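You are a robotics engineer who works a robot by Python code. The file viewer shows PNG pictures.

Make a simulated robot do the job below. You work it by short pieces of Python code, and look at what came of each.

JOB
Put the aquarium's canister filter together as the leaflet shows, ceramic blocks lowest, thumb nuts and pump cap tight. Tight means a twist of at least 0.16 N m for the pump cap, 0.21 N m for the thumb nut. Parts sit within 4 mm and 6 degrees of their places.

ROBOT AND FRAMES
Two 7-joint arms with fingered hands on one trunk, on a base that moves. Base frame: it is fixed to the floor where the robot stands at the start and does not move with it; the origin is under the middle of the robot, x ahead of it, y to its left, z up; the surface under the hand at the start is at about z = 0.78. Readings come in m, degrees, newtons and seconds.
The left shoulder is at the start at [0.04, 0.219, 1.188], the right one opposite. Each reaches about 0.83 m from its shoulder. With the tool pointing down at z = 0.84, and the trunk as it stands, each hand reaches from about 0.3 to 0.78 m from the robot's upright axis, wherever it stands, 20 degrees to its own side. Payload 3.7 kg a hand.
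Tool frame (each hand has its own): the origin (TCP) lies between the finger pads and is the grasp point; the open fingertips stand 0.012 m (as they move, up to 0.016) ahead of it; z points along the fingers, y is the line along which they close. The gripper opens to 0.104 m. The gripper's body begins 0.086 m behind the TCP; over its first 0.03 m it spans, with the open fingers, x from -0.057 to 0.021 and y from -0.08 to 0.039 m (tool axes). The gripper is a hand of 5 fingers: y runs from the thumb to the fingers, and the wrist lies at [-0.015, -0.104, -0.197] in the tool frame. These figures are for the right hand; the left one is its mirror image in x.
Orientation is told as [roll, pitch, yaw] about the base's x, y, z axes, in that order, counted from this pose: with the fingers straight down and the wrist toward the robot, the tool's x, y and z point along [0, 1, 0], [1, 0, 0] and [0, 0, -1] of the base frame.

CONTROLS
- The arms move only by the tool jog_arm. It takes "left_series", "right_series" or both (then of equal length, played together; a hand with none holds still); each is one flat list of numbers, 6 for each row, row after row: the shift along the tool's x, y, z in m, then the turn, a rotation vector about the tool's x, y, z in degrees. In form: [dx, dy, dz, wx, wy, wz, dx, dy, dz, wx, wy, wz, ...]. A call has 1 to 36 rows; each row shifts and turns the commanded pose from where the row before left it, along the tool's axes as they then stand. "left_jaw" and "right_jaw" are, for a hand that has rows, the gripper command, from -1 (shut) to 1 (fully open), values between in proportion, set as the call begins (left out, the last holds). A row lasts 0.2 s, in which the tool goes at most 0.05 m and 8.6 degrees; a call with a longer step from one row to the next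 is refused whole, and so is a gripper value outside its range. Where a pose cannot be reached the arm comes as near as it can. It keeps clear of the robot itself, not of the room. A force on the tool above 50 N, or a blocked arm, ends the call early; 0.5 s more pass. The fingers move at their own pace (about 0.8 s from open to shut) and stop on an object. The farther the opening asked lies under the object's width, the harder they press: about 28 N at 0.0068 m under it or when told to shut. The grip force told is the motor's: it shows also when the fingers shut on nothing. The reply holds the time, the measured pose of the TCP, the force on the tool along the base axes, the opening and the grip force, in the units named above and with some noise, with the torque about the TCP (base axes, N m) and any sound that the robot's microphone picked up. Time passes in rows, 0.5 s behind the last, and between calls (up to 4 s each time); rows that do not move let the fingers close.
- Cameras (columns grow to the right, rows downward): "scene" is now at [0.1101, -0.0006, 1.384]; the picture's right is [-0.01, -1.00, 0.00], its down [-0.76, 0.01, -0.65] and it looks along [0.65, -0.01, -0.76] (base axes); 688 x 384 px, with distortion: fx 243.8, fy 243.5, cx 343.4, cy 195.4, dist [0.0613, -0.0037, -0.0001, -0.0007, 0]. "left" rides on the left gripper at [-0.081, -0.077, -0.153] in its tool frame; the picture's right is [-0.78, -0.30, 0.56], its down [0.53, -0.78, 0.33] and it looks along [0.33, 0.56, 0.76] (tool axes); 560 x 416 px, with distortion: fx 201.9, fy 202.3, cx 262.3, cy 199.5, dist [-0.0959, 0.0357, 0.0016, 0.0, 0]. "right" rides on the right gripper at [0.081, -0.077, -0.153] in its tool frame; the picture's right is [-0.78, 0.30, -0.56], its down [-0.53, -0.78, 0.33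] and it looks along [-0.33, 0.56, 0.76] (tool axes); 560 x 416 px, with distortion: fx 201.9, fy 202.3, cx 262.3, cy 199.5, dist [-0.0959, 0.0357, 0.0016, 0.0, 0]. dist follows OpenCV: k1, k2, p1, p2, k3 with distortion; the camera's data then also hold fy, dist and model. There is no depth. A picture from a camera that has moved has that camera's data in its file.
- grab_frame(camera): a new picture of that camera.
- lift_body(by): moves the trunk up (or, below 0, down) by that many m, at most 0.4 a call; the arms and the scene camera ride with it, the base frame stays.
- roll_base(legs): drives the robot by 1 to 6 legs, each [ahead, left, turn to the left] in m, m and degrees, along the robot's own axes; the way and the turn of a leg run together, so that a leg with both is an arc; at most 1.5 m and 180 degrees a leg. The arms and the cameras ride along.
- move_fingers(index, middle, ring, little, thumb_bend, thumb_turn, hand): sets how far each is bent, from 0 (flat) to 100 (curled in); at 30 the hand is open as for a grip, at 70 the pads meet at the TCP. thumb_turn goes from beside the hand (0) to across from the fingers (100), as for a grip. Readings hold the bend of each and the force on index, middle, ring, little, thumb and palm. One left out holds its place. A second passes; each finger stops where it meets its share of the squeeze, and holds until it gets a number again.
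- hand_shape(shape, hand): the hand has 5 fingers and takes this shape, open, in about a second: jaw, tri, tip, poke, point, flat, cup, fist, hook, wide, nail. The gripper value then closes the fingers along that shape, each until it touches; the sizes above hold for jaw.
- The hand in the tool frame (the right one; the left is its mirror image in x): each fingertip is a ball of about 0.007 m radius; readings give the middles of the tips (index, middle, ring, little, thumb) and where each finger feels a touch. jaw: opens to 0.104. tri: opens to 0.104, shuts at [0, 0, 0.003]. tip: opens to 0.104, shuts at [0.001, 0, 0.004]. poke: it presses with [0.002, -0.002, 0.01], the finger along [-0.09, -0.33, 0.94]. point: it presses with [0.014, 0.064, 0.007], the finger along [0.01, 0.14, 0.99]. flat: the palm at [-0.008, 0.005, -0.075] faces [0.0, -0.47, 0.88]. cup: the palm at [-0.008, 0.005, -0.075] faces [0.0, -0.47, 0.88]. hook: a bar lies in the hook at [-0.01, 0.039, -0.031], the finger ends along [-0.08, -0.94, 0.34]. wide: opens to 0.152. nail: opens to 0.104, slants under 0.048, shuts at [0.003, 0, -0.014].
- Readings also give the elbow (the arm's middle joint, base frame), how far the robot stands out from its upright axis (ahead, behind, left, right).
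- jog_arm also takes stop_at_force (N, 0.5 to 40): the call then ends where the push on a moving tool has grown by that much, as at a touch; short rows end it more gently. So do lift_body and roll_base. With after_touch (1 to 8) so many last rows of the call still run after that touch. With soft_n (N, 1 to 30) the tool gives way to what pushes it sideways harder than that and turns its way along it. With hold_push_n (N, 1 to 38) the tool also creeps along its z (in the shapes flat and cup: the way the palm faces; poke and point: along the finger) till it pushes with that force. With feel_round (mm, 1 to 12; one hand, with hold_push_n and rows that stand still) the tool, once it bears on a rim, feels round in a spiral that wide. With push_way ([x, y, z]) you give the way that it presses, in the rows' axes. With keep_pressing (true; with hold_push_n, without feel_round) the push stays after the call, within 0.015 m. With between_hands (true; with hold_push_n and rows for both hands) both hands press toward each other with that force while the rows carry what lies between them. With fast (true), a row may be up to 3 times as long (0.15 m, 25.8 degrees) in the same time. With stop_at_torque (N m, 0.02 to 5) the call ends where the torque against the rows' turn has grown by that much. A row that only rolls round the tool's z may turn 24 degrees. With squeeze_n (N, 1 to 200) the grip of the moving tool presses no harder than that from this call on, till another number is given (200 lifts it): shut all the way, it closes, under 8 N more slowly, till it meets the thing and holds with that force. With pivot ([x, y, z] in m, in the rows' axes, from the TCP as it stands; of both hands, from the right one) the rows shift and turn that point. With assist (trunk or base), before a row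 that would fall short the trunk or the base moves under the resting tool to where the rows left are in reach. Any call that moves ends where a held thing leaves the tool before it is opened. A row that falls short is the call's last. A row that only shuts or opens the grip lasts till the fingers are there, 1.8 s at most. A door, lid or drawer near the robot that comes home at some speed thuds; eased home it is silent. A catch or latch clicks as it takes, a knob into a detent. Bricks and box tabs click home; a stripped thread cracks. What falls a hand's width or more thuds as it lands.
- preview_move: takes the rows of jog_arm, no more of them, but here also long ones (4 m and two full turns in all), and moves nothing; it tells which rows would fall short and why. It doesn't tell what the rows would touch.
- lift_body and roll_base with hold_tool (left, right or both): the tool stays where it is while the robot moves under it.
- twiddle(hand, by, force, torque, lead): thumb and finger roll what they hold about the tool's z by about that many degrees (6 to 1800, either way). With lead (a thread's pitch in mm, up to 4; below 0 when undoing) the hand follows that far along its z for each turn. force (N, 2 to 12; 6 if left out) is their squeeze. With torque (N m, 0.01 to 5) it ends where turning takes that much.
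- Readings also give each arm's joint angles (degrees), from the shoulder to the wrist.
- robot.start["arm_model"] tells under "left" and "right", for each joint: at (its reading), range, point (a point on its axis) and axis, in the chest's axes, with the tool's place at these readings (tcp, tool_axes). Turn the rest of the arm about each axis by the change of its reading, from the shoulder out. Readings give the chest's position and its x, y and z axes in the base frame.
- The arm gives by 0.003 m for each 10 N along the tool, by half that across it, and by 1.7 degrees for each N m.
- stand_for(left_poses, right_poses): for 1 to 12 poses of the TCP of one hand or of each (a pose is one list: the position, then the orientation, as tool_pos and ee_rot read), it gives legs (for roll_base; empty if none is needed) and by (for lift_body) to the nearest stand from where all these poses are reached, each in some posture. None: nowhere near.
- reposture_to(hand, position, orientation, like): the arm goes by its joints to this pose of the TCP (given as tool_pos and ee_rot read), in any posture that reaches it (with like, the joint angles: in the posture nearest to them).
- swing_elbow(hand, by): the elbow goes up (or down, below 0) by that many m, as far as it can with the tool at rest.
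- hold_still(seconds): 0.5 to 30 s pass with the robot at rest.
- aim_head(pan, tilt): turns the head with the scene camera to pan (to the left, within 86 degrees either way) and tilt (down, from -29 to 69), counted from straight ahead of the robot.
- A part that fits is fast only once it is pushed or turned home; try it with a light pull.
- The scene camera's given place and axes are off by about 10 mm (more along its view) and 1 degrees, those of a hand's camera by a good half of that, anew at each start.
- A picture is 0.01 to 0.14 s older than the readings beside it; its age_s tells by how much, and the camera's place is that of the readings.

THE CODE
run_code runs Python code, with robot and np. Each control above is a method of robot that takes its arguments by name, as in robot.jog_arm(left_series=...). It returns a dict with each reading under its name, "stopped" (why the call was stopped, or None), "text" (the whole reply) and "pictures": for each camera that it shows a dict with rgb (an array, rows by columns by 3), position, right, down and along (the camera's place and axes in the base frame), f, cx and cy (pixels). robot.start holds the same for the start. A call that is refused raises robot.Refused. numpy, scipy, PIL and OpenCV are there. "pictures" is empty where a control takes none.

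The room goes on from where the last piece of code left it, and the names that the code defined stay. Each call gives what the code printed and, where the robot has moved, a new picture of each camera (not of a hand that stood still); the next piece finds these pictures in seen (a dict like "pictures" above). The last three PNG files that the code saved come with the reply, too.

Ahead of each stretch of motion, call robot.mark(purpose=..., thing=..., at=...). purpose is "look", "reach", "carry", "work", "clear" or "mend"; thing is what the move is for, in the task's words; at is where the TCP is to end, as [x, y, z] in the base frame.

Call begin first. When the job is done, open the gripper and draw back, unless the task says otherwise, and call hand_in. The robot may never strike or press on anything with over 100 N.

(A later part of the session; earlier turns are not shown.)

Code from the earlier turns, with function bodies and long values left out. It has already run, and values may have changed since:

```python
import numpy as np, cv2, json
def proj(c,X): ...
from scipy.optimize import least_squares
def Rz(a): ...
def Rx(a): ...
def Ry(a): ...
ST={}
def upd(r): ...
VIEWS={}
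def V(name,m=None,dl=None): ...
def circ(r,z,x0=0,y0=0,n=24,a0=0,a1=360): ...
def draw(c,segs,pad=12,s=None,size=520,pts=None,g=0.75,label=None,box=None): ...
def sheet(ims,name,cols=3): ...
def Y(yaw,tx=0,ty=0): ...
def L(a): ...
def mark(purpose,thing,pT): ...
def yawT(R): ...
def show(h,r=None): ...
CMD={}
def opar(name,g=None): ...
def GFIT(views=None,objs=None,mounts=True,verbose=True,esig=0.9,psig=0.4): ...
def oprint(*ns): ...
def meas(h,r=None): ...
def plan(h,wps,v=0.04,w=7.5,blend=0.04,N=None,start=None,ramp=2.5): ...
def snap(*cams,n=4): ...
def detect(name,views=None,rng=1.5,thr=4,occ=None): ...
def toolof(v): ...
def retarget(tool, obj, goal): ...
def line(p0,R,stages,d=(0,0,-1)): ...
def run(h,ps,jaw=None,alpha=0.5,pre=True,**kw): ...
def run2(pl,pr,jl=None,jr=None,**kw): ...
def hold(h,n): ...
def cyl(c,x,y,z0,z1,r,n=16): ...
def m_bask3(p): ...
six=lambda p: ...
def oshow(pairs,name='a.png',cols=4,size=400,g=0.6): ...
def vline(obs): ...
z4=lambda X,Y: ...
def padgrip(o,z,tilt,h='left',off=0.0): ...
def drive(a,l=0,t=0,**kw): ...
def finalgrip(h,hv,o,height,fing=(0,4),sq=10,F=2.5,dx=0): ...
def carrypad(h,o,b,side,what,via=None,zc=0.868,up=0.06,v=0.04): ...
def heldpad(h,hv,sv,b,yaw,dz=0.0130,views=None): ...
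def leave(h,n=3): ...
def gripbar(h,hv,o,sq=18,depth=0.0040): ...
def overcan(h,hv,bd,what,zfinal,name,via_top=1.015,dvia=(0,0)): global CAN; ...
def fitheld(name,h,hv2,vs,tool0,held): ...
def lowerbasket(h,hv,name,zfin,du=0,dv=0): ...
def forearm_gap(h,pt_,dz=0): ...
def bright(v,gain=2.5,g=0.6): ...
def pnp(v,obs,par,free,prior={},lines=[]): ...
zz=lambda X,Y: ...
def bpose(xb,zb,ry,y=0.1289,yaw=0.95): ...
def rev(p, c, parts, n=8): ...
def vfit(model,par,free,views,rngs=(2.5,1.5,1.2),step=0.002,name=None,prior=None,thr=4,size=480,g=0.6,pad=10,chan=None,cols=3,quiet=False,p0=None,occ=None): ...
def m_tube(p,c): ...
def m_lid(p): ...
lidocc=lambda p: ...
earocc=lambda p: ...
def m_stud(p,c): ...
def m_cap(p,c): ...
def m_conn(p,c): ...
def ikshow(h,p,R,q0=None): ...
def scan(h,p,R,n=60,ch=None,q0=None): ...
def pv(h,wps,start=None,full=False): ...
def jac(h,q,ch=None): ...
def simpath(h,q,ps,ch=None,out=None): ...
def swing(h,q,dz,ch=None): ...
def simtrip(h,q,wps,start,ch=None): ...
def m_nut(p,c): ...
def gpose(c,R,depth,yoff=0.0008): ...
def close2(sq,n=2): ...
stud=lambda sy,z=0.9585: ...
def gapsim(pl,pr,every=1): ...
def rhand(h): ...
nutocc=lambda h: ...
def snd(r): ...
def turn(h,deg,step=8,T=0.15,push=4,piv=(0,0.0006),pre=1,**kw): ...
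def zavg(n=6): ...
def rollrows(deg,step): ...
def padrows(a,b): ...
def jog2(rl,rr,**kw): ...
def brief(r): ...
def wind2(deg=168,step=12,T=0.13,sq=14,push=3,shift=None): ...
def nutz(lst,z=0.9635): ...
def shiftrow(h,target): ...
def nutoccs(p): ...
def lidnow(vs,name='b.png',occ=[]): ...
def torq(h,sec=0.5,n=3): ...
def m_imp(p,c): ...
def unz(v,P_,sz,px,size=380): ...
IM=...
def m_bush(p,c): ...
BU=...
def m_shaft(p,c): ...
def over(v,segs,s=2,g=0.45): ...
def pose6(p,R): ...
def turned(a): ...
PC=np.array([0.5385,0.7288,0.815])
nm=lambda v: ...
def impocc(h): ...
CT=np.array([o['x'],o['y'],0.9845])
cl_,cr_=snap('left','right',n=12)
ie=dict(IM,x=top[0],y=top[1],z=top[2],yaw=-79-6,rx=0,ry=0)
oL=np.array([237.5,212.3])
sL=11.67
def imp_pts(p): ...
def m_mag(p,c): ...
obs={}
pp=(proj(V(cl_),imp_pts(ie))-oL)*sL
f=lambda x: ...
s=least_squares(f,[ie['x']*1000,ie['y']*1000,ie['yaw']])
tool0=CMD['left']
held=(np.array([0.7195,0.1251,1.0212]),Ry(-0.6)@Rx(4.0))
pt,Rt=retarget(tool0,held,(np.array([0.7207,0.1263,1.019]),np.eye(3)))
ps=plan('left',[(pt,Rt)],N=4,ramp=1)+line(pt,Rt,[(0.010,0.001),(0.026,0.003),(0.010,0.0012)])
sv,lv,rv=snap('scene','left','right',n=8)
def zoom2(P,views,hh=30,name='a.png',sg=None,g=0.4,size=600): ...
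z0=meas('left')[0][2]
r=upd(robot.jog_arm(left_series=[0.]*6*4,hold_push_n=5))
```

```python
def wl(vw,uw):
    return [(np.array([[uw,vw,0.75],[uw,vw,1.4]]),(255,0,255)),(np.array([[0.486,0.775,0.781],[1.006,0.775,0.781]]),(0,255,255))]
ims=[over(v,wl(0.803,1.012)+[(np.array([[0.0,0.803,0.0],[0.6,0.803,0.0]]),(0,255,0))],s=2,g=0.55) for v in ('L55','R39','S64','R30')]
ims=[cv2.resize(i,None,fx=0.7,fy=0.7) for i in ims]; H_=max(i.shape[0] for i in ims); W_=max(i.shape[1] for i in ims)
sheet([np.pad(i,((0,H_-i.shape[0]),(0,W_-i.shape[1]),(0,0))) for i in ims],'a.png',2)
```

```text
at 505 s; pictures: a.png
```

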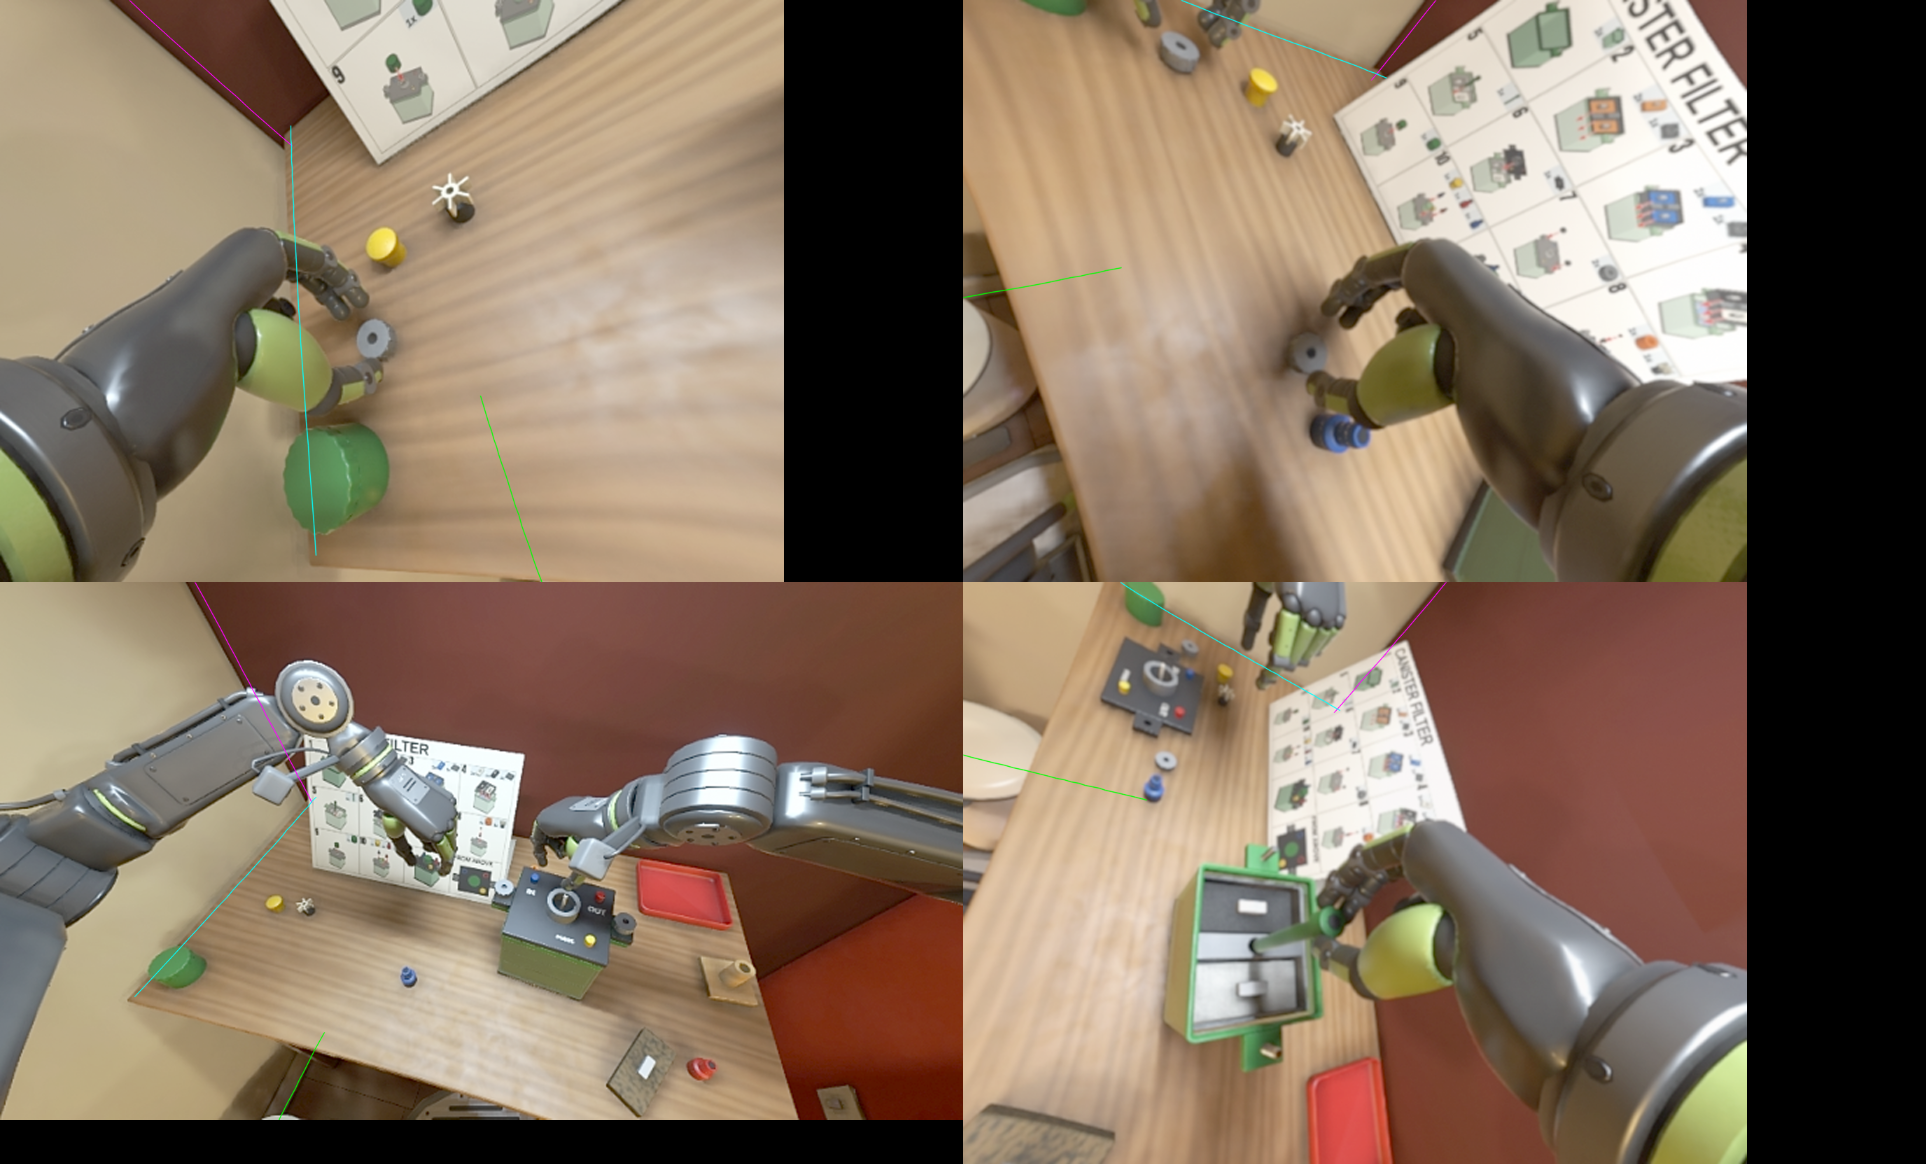

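```python
CMD['left']=meas('left'); p0,R0_=CMD['left']
mark('clear','impeller',p0+[0,0,0.06])
ps=line(p0,R0_,[(0.0015,0.0015)],d=(0,0,1)); ps+=[ps[-1]]*2; ps+=line(ps[-1][0],R0_,[(0.003,0.003),(0.005,0.005),(0.01,0.01),(0.03,0.015),(0.008,0.008)],d=(0,0,1))
r=run('left',ps,jaw=0.016); snd(r)
sv,lv,rv=snap('scene','left','right',n=8)
for rg in(2,1.5,1.2):
    detect('onL3',[sv,lv,rv],rng=rg,occ=nutoccs(opar('onL3'))); GFIT(verbose=False)
oprint('onL3'); o=opar('onL3'); CT=np.array([o['x'],o['y'],0.9845])
def m_vanes(p,c):
    s,md=m_imp(p,c); return s[-6:],md[-6:]
iv=vfit(m_vanes,dict(IM,x=CT[0],y=CT[1],z=0.9745,yaw=-86),['x','y','z','yaw'],[nm(lv),nm(rv)],prior=dict(x=0.3,y=0.3),size=600,step=0.001,thr=1.5,rngs=(2,1.5),pad=14,g=0.5,name='a.png')
for dz in (0,):
    simtrip('left',ST['left_joint angles'],[(PC+[0,-0.02,0.12],Y(8)),(PC,Y(8)),(PC+[0,-0.02,0.12],Y(8)),(CT+[0,0,0.05],Y(0)),(CT,Y(0)),(CT,Y(-80)),(CT,Y(-160))],CMD['left'])
```

```text
left t 507.4 p [0.7212 0.1282 1.0299] rpy [ -2.6  -2.6 -55. ] F [ 0.3 -0.1 -0.1] M [ 0.03 -0.04  0.01] w 0.0159 g 0.1 ff [0.0, 0.0, 0.0, 0.0, 0.0, 0.0] bend [63.0, 94.0, 96.0, 97.0, 64.0, 100.0]
   q [78.8, 12.1, -72.4, 105.6, 71.1, -69.3, 22.1] elbow [0.583 0.504 1.138] chest [0.3199 0.1533 1.1915] stopped: None
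    right_touch : [[0.0049, 0.0047, 0.004], [-0.0046, 0.0044, 0.0036], None, None, [0.0002, -0.0061, 0.0034]]
    left joints allow a turn about the tool's z of : [130.0, -140.0]
   err mm [-1.5  0.6 -1.5] deg [0.26 0.34 0.02]
views ['S70', 'L73', 'R57']
onL3 {'x': (0.7209, 0.3), 'y': (0.1262, 0.3), 'yaw': (-4.32, 0.1)}
{'x': (0.7211, 0.15), 'y': (0.1259, 0.14), 'z': (0.9762, 0.22), 'yaw': (-84.98, 0.61)} med 0.13 n 74
   [0.538 0.709 0.935] [0. 0. 8.] [ 56 107 -76 114  89 -32   3] elbow [0.16 0.66 1.24] maxstep 4.0
   [0.538 0.729 0.815] [0. 0. 8.] [ 49  95 -88 101  84 -14   2] elbow [0.21 0.68 1.2 ] maxstep 3.0
   [0.538 0.709 0.935] [0. 0. 8.] [ 56 107 -76 114  89 -32   3] elbow [0.16 0.66 1.24] maxstep 3.0
   [0.721 0.126 1.034] [0. 0. 0.] [  81   -3  -75  107   47 -105   82] elbow [0.61 0.42 1.15] maxstep 6.0
   [0.721 0.126 0.984] [0. 0. 0.] [  76   -1  -81  108   41 -101   83] elbow [0.6  0.43 1.12] maxstep 2.0
   [0.721 0.126 0.984] [  0.   0. -80.] [ 76  10 -76  95  86 -66 -14] elbow [0.59 0.49 1.12] maxstep 7.0
   [0.721 0.126 0.984] [   0.    0. -160.] [  82  -16  -76   49  109 -109 -104] elbow [0.61 0.35 1.15] maxstep 6.0
at 507 s; pictures: scene, left, a.png
```

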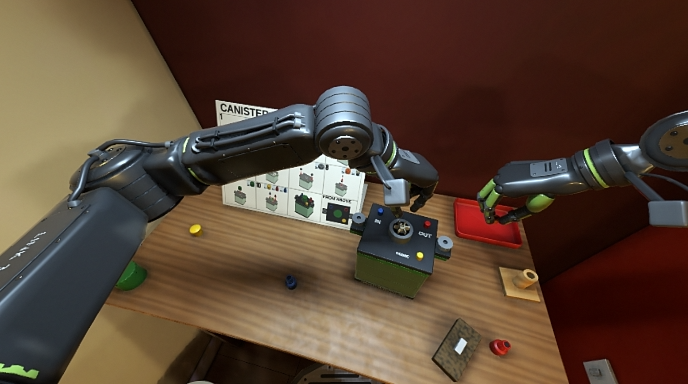

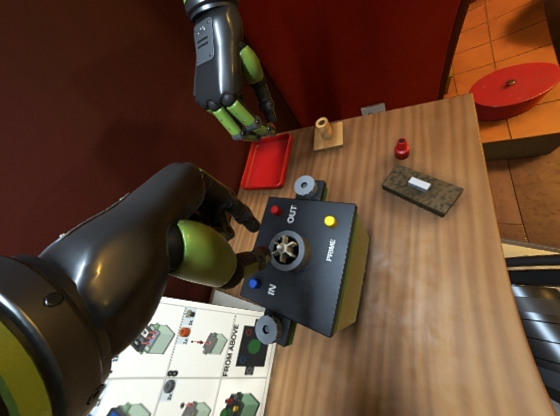

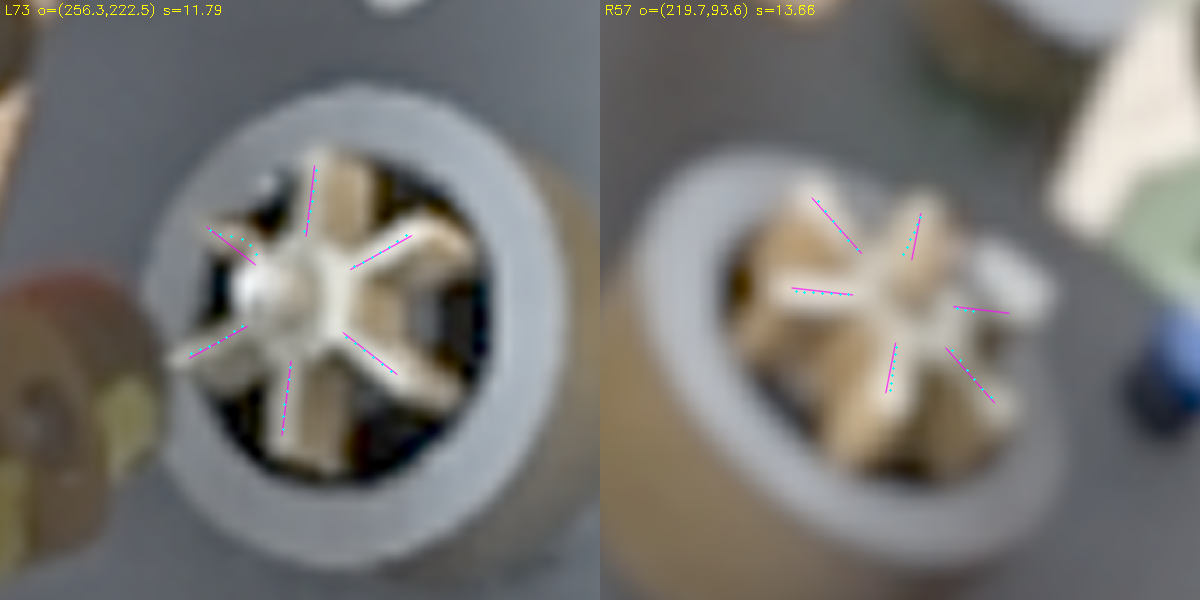

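```python
mark('carry','orange bush',CT+[0,0,0.002])
r=upd(robot.hand_shape(shape='tri',hand='left'))
CMD['left']=toolof(lv); CMD['right']=toolof(rv)
PC=np.array([0.5385,0.7288,0.8245])
pl=plan('left',[(np.array([0.66,0.36,1.025]),Y(-30),0.1),(PC+[0.002,-0.025,0.12],Y(8),0.07),(PC+[0,-0.003,0.045],Y(8),0.015),(PC+[0,0,0.024],Y(8))],v=0.036,w=7,ramp=3.5)
RB=Y(70); hb=CT+[0,0,0.017]-RB@[-0.0003,0.0012,0]
pr=hold('right',3)+plan('right',[(hb+[0.01,-0.04,0.014],RB,0.03),(hb+[0,0,0.012],RB,0.008),(hb,RB)],N=len(pl)-3,ramp=3)
gapsim(pl,pr,2)
r=run2(pl,pr,jl=0.067); snd(r)
sv,lv,rv=snap('scene','left','right',n=8)
```

```text
[0.72  0.132 1.03 ] [ 0.77 -0.04  1.  ] gap 0.183 elb [0.58 0.5  1.14] [ 0.55 -0.34  1.18] [ 79  13 -72 106  71 -69  22] [ 68  83 -65 114 112 -64 -40]
[0.71 0.17 1.03] [ 0.77 -0.04  1.  ] gap 0.221 elb [0.57 0.54 1.14] [ 0.55 -0.34  1.18] [ 78  19 -72 113  70 -71  26] [ 68  83 -65 114 112 -64 -40]
[0.692 0.236 1.028] [ 0.768 -0.034  1.001] gap 0.282 elb [0.53 0.59 1.14] [ 0.55 -0.34  1.18] [ 77  31 -70 122  70 -73  31] [ 68  83 -65 115 111 -64 -38]
[0.675 0.303 1.026] [ 0.762 -0.016  1.003] gap 0.331 elb [0.48 0.63 1.14] [ 0.55 -0.33  1.18] [ 76  44 -67 129  71 -73  31] [ 68  82 -65 118 108 -62 -32]
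[0.656 0.368 1.019] [0.756 0.003 1.005] gap 0.379 elb [0.41 0.67 1.15] [ 0.56 -0.33  1.17] [ 73  57 -65 133  73 -71  29] [ 69  80 -65 120 104 -62 -25]
[0.635 0.432 1.008] [0.75  0.022 1.008] gap 0.426 elb [0.34 0.69 1.16] [ 0.57 -0.32  1.17] [ 69  71 -63 136  73 -66  28] [ 70  78 -65 123 100 -61 -18]
[0.613 0.496 0.993] [0.744 0.042 1.01 ] gap 0.465 elb [0.27 0.69 1.18] [ 0.58 -0.32  1.17] [ 64  84 -64 135  75 -58  24] [ 71  75 -65 125  96 -61 -11]
[0.591 0.559 0.978] [0.738 0.061 1.012] gap 0.496 elb [0.21 0.68 1.21] [ 0.6  -0.31  1.16] [ 61  95 -66 132  77 -49  19] [ 72  72 -66 127  92 -62  -3]
[0.569 0.622 0.964] [0.732 0.08  1.014] gap 0.528 elb [0.18 0.67 1.23] [ 0.61 -0.29  1.16] [ 59 103 -70 126  81 -41  13] [ 73  69 -66 129  87 -63   5]
[0.549 0.682 0.944] [0.727 0.1   1.015] gap 0.554 elb [0.17 0.66 1.24] [ 0.63 -0.28  1.16] [ 57 106 -75 119  82 -35  12] [ 74  65 -67 130  84 -64   9]
[0.539 0.719 0.891] [0.722 0.12  1.014] gap 0.567 elb [0.18 0.67 1.23] [ 0.64 -0.27  1.15] [ 54 103 -82 110  88 -25   1] [ 74  61 -68 130  81 -65  13]
[0.538 0.728 0.853] [0.72  0.125 1.003] gap 0.568 elb [0.2  0.67 1.21] [ 0.65 -0.26  1.15] [ 52  99 -86 105  88 -19  -1] [ 73  60 -69 130  79 -65  15]
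[0.538 0.729 0.848] [0.72  0.125 1.002] gap 0.569 elb [0.2  0.67 1.21] [ 0.64 -0.26  1.15] [ 52  99 -86 104  88 -19  -1] [ 73  60 -69 130  79 -64  14]
left t 516.5 p [0.5401 0.7281 0.8438] rpy [-0.4 -0.1  8. ] F [-1.1  0.1 -0.6] M [-0.03  0.03  0.01] w 0.0645 g 0.0 ff [0.1, 0.2, 0.0, 0.0, 0.0, 0.0] bend [44.0, 44.0, 95.0, 96.0, 46.0, 99.0]
   q [52.0, 98.4, -86.5, 104.6, 85.9, -18.5, 1.0] elbow [0.199 0.678 1.209] chest [0.3166 0.1565 1.1896] stopped: None
    right_touch : [[0.0053, 0.0047, 0.0034], [-0.005, 0.0045, 0.0039], None, None, [-0.0005, -0.0058, 0.0031]]
    left joints allow a turn about the tool's z of : [0.0, 0.0]
    right joints allow a turn about the tool's z of : [170.0, -200.0]
   err mm [ 1.6 -1.  -4.5] deg [-0.41 -0.15 -0.07]
right t 516.5 p [0.72   0.1241 1.0013] rpy [ 0.   0.  70.2] F [-0.1  0.2 -0.2] M [-0.02 -0.01  0.01] w 0.0051 g 7.4 ff [4.9, 3.8, 0.1, 0.0, 6.6, 0.0] bend [68.0, 69.0, 100.0, 100.0, 67.0, 100.0]
   q [73.0, 61.0, -68.7, 130.2, 79.5, -63.9, 13.4] elbow [ 0.637 -0.263  1.15 ] chest [0.3166 0.1565 1.1896] stopped: None
   err mm [-1.  -0.7 -0.5] deg [-0.02 -0.05  0.19]
views ['S71', 'L74', 'R58']
at 516 s; pictures: scene, right, left
```

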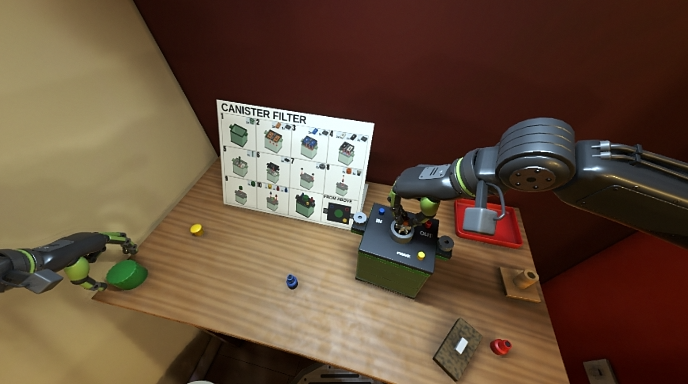

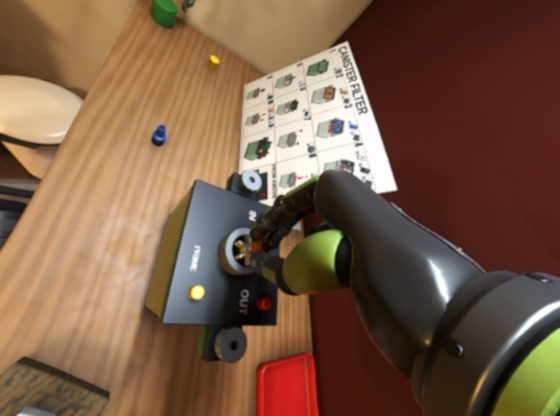

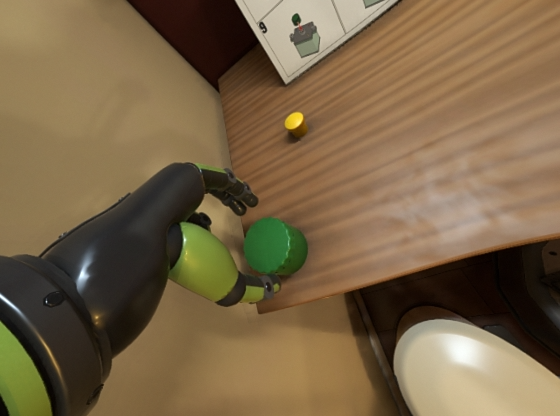

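```python
for rg in(2,1.5,1.2):
    detect('onL3',[sv,rv],rng=rg,occ=nutoccs(opar('onL3'))+[impocc('right')]); GFIT(verbose=False)
oprint('onL3'); print([VIEWS[v]['dl'].round(2) for v in (sv,rv)]); o=opar('onL3'); CT=np.array([o['x'],o['y'],0.9845])
tp,tR=toolof(rv); top=tp+tR@[0,0.001,0.0008]; print(top)
def m_bush2(p,c): return rev(p,c,[('T',p['ri'],0,0,0),('T',p['r'],0,0,0),('F',p['r'],0,-p['h'],0)],n=6)
red=lambda v:(v,dict(V(v),mask=None,feat=(np.clip(V(v)['rgb'].astype(float)@[1,-0.9,-0.3],0,255)*2.0)[...,None]))
b4=vfit(m_bush2,dict(BU,x=top[0],y=top[1],z=top[2],rx=0,ry=0),['x','y','z'],[red(rv),red(sv)],prior=dict(z=0.4),size=600,step=0.001,thr=2,rngs=(2,1.5),pad=14,g=0.45)
print('in tool',tR.T@(np.array([b4['x'],b4['y'],b4['z']])-tp),'shaft',CT)
zoom2(CT+[0,0,0.008],[rv,sv],hh=22,sg=lambda c:m_bush2(b4,c)[0]+cyl(c,CT[0],CT[1],0.976,0.9845,0.0025),size=700)
zoom2(CT+[0,0,0.008],[rv,sv],hh=22,size=700,name='b.png')
```

```text
onL3 {'x': (0.7208, 0.3), 'y': (0.1262, 0.3), 'yaw': (-4.32, 0.1)}
[array([ 0.02,  0.09, -0.04,  0.01, -0.  ,  0.  ]), array([ 0.69,  0.01,  0.04,  0.  , -0.03,  0.01])]
[0.71957398 0.12574193 1.00036694]
{'x': (0.7202, 0.29), 'y': (0.1264, 0.17), 'z': (1.0002, 0.37)} med 0.56 n 123
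in tool [-0.00030861  0.00184891  0.00101421] shaft [0.72083612 0.12624743 0.9845    ]
at 516 s; pictures: a.png, b.png
```

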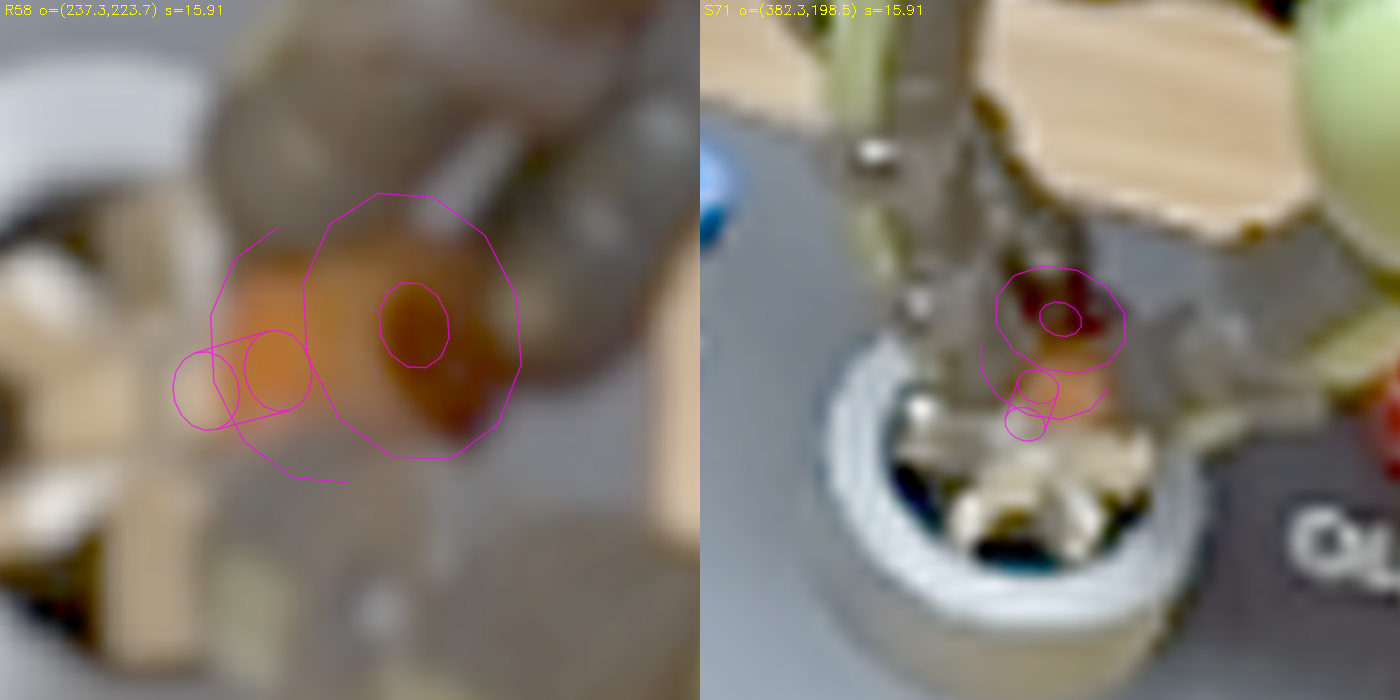

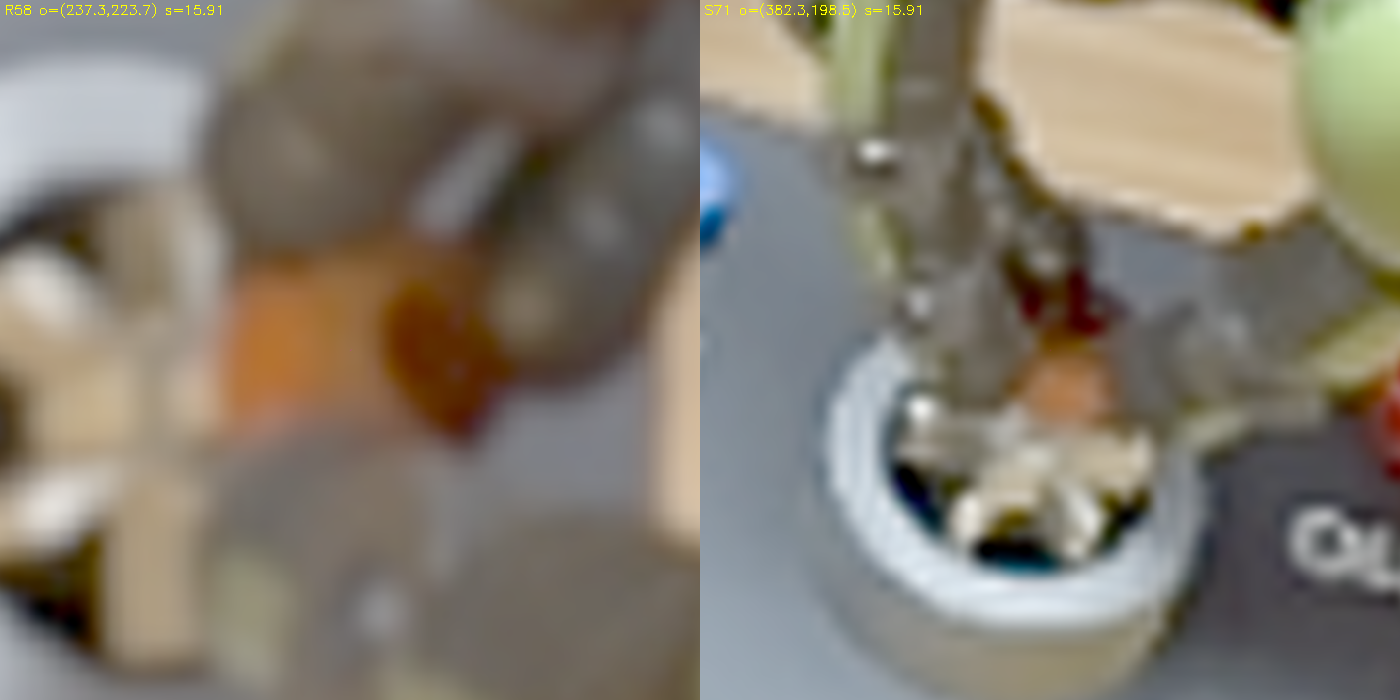

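```python
ims=[]
for v in('R52','R53','R54','R57',rv):
    c=V(v); tp,tR=toolof(v); top=tp+tR@[-0.0003,0.0018,0.001]
    ims.append(draw(c,[a@tR.T+top for a in circ(0.0025,0,n=10)+circ(0.008,0.0,n=16)+circ(0.008,0.010,n=16)],size=500,g=0.45,box=(261,244,16),label=v))
    ims.append(draw(c,[np.array([top,top+1e-5])],size=500,g=0.45,box=(261,244,16),label=v))
sheet(ims[2::2]+ims[3::2],'a.png',4)
```

```text
at 516 s; pictures: a.png
```

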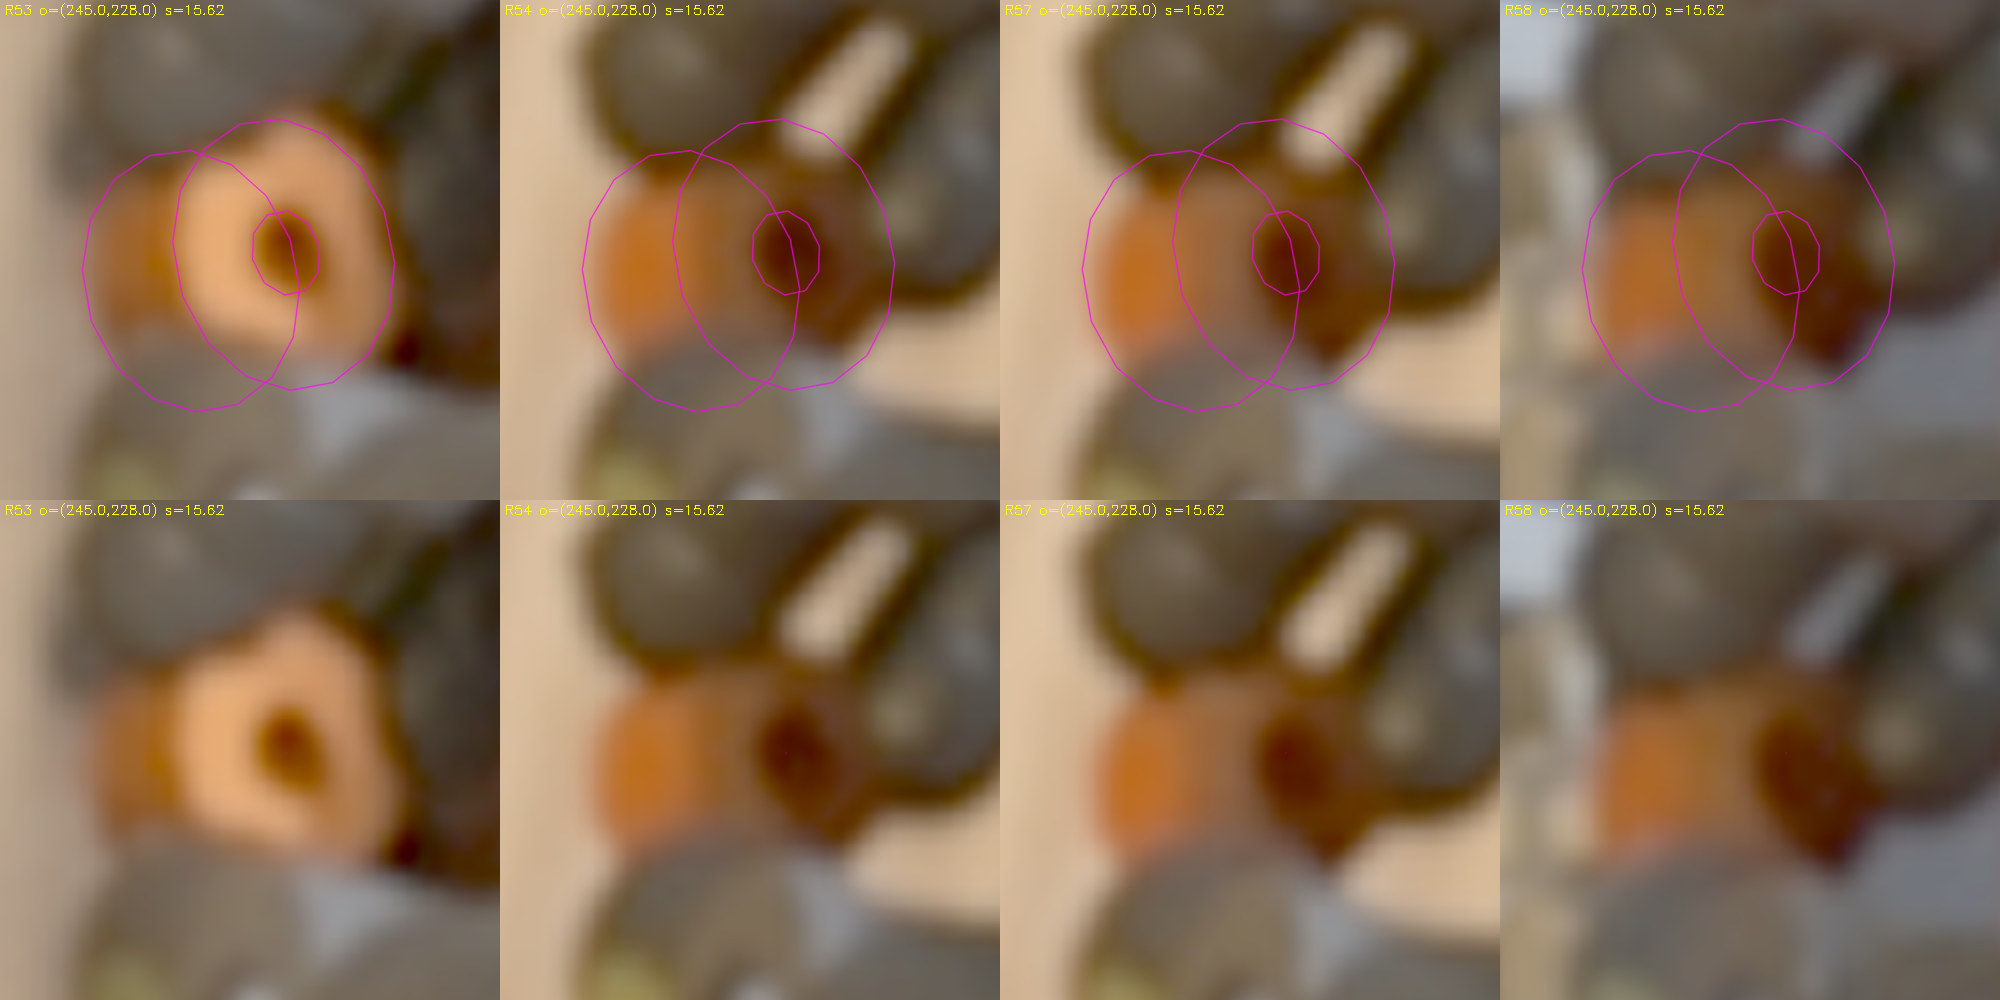

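```python
CMD['right']=toolof(rv); tp,tR=CMD['right']
pt=np.r_[CT[:2],tp[2]-0.002]-RB@[-0.0004,0.0010,0]; print(pt-tp)
ps=plan('right',[(pt,RB)],N=2,ramp=0)+line(pt,RB,[(0.016,0.001)])
r=run('right',ps,stop_at_force=1.8); snd(r); print('bush bottom',CMD['right'][0][2]-0.011); print(ST['right_fingertips'])
sv,lv,rv=snap('scene','left','right',n=8); zoom2(CT,[rv,sv],hh=22,size=700)
```

```text
[ 0.00088544  0.00064277 -0.002     ]
right t 520.6 p [0.7199 0.1257 0.987 ] rpy [-0.1  0.1 69.7] F [ 0.6 -0.2  0.2] M [-0.02  0.02  0.03] w 0.0063 g 7.2 ff [5.6, 4.2, 0.1, 0.1, 6.4, 0.0] bend [69.0, 69.0, 100.0, 100.0, 67.0, 100.0]
   q [71.0, 60.9, -69.6, 130.3, 76.8, -62.6, 14.1] elbow [ 0.639 -0.261  1.141] chest [0.3166 0.1567 1.1896] stopped: stopped in row 18 (right hand): the force on the tool changed by as much as was asked; the commanded pose now lies on the row's line, as far along as the tool got
    right_touch : [[0.0045, 0.005, 0.005], [-0.0047, 0.0062, 0.0036], None, None, [-0.0008, -0.0057, 0.0037]]
    right joints allow a turn about the tool's z of : [130.0, -200.0]
    stopped in row 18 (right hand) : the force on the tool changed by as much as was asked; the commanded pose now lies on the row's line, as far along as the tool got
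   err mm [0.1 0.2 4.3] deg [-0.14 -0.12 -0.27]
bush bottom 0.9764497961486795
[[0.0081, 0.0087, 0.0037], [-0.0094, 0.0085, 0.004], [-0.0252, -0.0044, -0.0658], [-0.0374, -0.0058, -0.0705], [-0.0004, -0.0117, 0.0027]]
views ['S72', 'L75', 'R59']
at 521 s; pictures: scene, right, a.png
```

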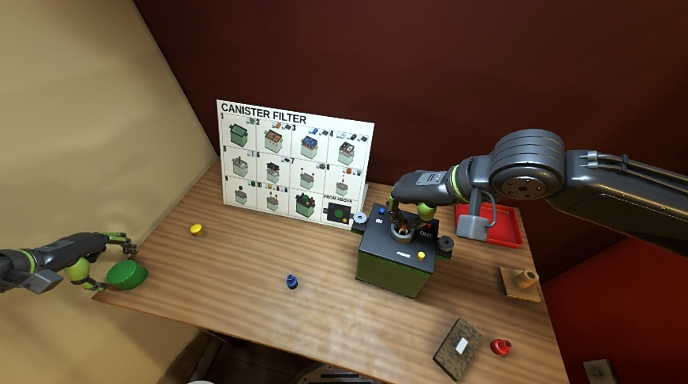

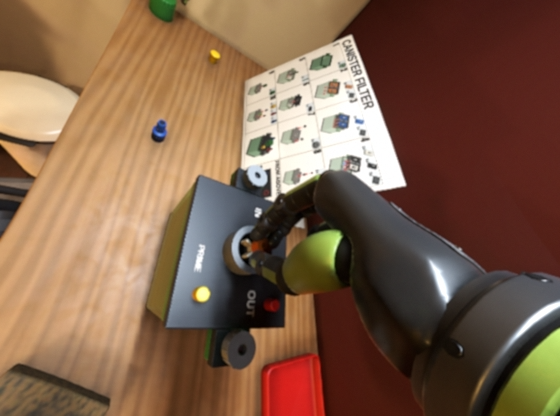

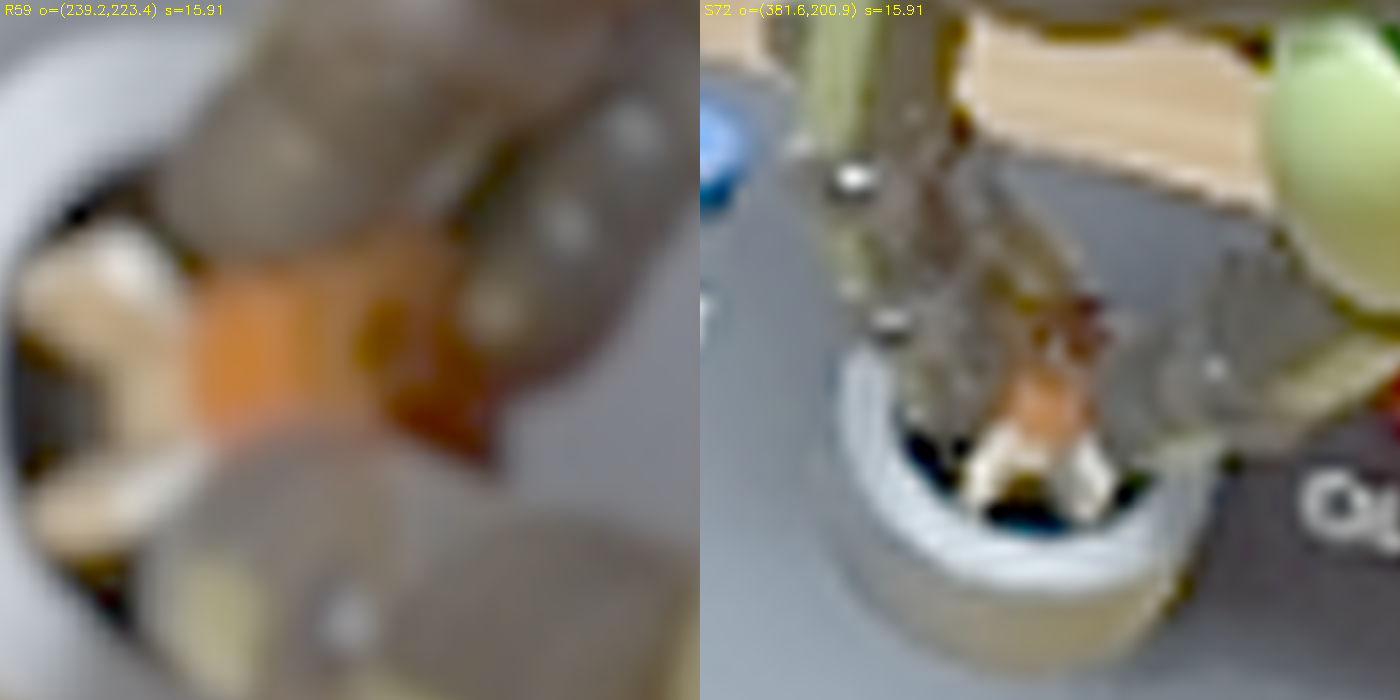

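```python
z0=meas('right')[0][2]
mark('work','orange bush',CMD['right'][0])
r=upd(robot.jog_arm(right_series=[0.]*6*6,hold_push_n=7)); show('right',r); snd(r); print('sank',z0-meas('right')[0][2]); print(ST['right_fingertips'])
sv,lv,rv=snap('scene','left','right',n=8); zoom2(CT,[rv,sv],hh=22,size=700)
```

```text
right t 521.9 p [0.721  0.125  0.9863] rpy [-0.2 -0.1 69.7] F [ 1.  -0.2  7. ] M [-0.    0.01 -0.02] w 0.0065 g 7.4 ff [6.1, 6.4, 0.0, 0.0, 7.4, 0.0] bend [70.0, 69.0, 100.0, 100.0, 67.0, 100.0]
   q [70.7, 61.0, -69.7, 130.3, 76.4, -62.1, 13.9] elbow [ 0.638 -0.261  1.142] chest [0.3165 0.1564 1.1916] stopped: None
    left_mean force : [-0.03, 0.04, 0.13]
    right_mean force : [-0.4, -0.17, 5.67]
    right_touch : [[0.0049, 0.005, 0.0037], [-0.0064, 0.0059, 0.0064], None, None, [0.0005, -0.0067, 0.0029]]
    right joints allow a turn about the tool's z of : [130.0, -200.0]
sank 0.001608548436650925
[[0.0076, 0.0075, 0.0027], [-0.0088, 0.008, 0.0027], [-0.0252, -0.0044, -0.0658], [-0.0374, -0.0058, -0.0705], [-0.0004, -0.0117, 0.0027]]
views ['S73', 'L76', 'R60']
at 522 s; pictures: scene, a.png
```

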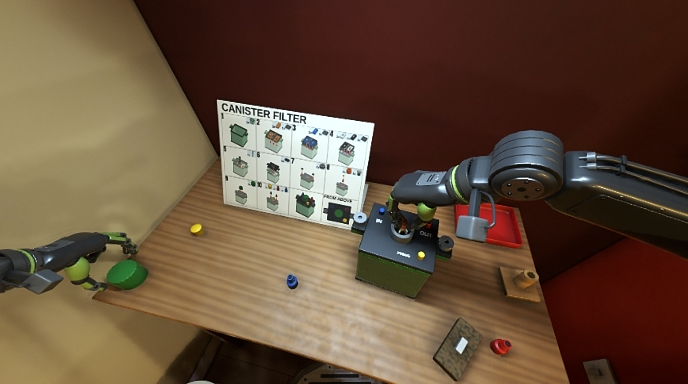

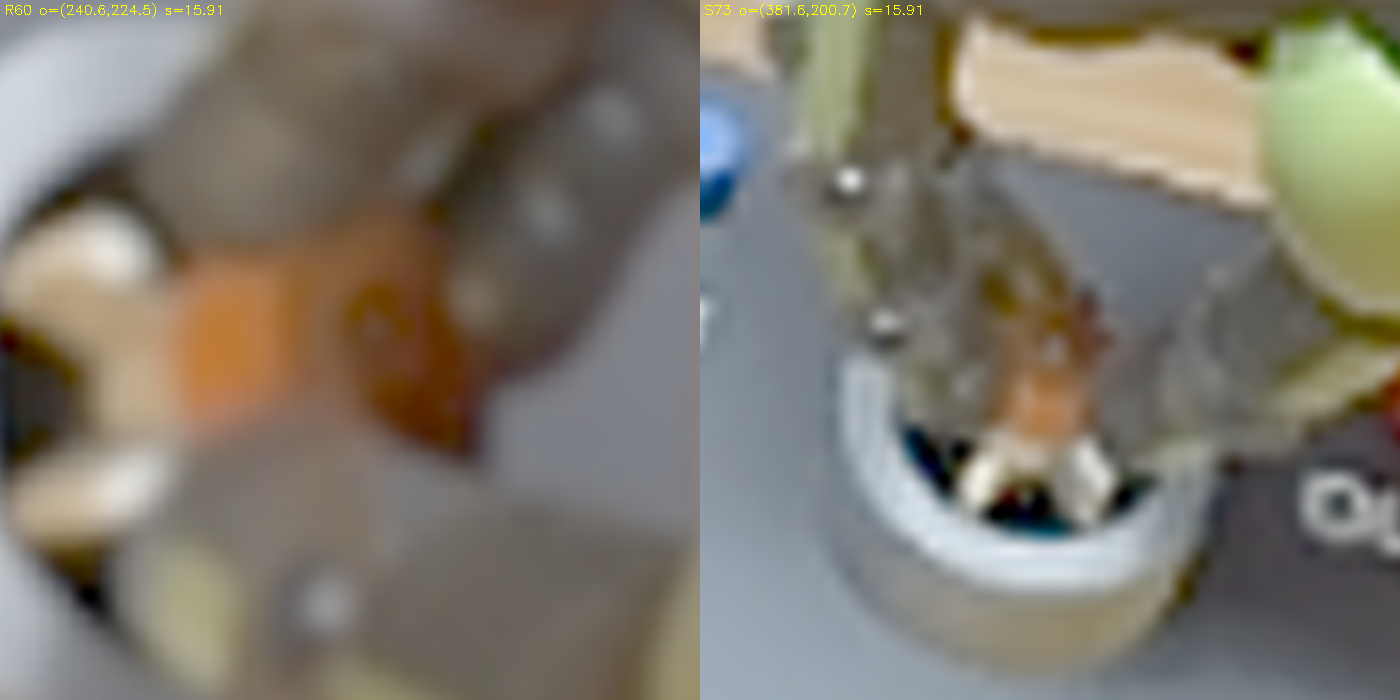

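```python
def pull(h,d,step=0.0015):
    n=int(np.ceil(d/step)); z0=meas(h)[0][2]
    r=upd(robot.jog_arm(**{h+'_series':L([np.r_[0,0,-d/n,0,0,0]]*n+[np.zeros(6)]*3)})); show(h,r); snd(r); CMD[h]=meas(h); print('   rose mm',round((meas(h)[0][2]-z0)*1000,1)); return r
r=pull('right',0.0042); print(ST['right_fingertips'])
sv,lv,rv=snap('scene','left','right',n=8); zoom2(CT,[rv,sv],hh=22,size=700)
```

```text
right t 523.2 p [0.7186 0.1263 0.987 ] rpy [-0.1 -0.1 69.7] F [0.  0.5 2.5] M [0.02 0.04 0.02] w 0.0053 g 7.4 ff [4.8, 4.2, 0.0, 0.1, 6.1, 0.0] bend [68.0, 69.0, 100.0, 100.0, 67.0, 100.0]
   q [70.9, 60.8, -69.5, 130.2, 76.7, -62.6, 14.0] elbow [ 0.639 -0.265  1.143] chest [0.3164 0.1571 1.1909] stopped: None
    left_mean force : [0.13, 0.1, -0.06]
    right_mean force : [-0.04, -0.33, 2.37]
    right_touch : [[0.0049, 0.0054, 0.0032], [-0.0051, 0.0042, 0.0041], None, None, [0.0002, -0.005, 0.0029]]
    right joints allow a turn about the tool's z of : [130.0, -200.0]
   rose mm 1.0
[[0.0077, 0.0085, 0.004], [-0.0088, 0.008, 0.0027], [-0.0252, -0.0044, -0.0658], [-0.0374, -0.0058, -0.0705], [-0.0004, -0.0117, 0.0027]]
views ['S74', 'L77', 'R61']
at 523 s; pictures: scene, a.png
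```

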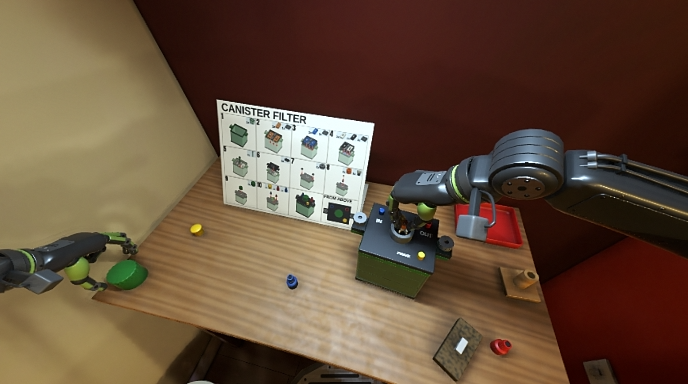

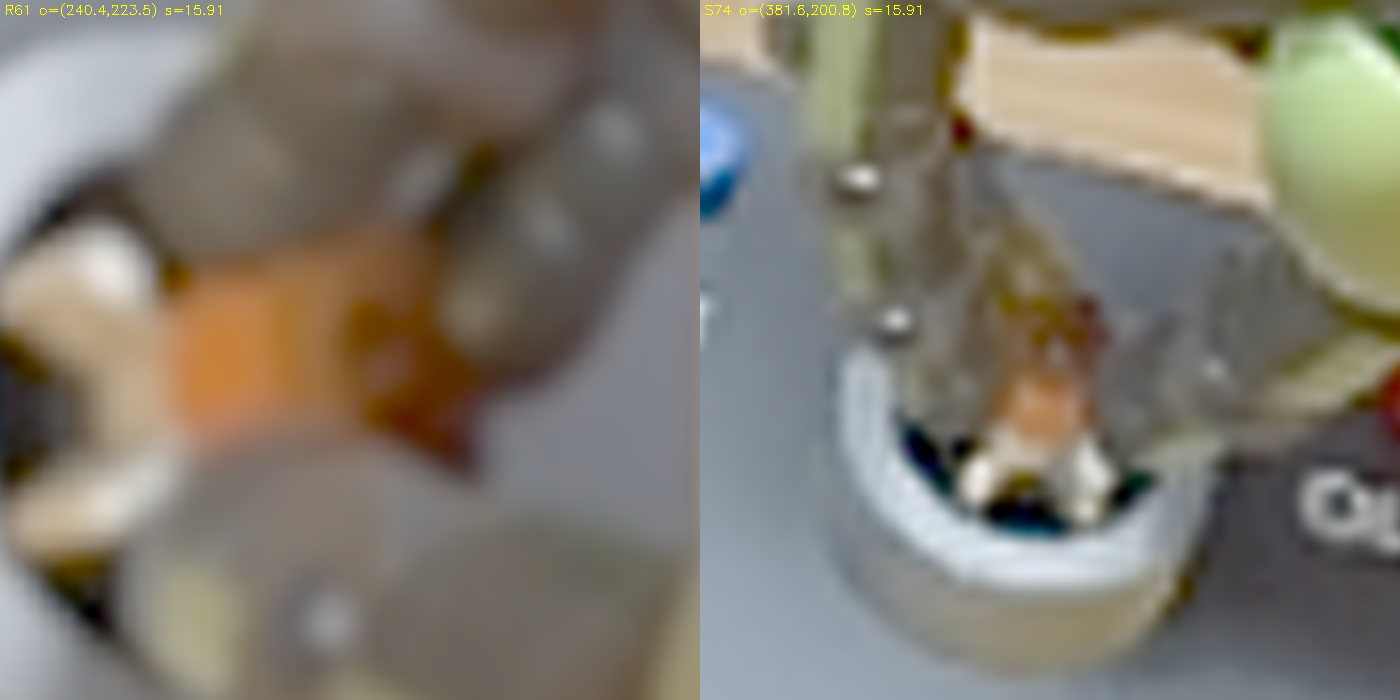

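```python
r=pull('right',0.0042); print(ST['right_fingertips'])
sv,lv,rv=snap('scene','left','right',n=8); zoom2(CT,[rv,sv],hh=22,size=700)
```

```text
right t 524.5 p [0.7208 0.1255 0.9911] rpy [-0.1  0.  69.7] F [ 0.7  0.4 -1. ] M [ 0.01 -0.03 -0.01] w 0.0053 g 7.7 ff [4.6, 4.0, 0.1, 0.1, 5.6, 0.0] bend [68.0, 69.0, 100.0, 100.0, 67.0, 100.0]
   q [71.5, 60.7, -69.2, 130.2, 77.4, -63.2, 14.1] elbow [ 0.641 -0.262  1.145] chest [0.3166 0.1571 1.1909] stopped: None
    left_mean force : [-0.04, 0.26, 0.24]
    right_mean force : [-0.01, -0.5, -0.12]
    right_touch : [[0.0052, 0.0051, 0.0039], [-0.0051, 0.0057, 0.0039], None, None, [0.0004, -0.006, 0.0027]]
    right joints allow a turn about the tool's z of : [130.0, -200.0]
   rose mm 4.2
[[0.0075, 0.0083, 0.004], [-0.0085, 0.0086, 0.0052], [-0.0252, -0.0044, -0.0658], [-0.0374, -0.0058, -0.0705], [-0.0004, -0.0117, 0.0027]]
views ['S75', 'L78', 'R62']
at 525 s; pictures: scene, right, a.png
```

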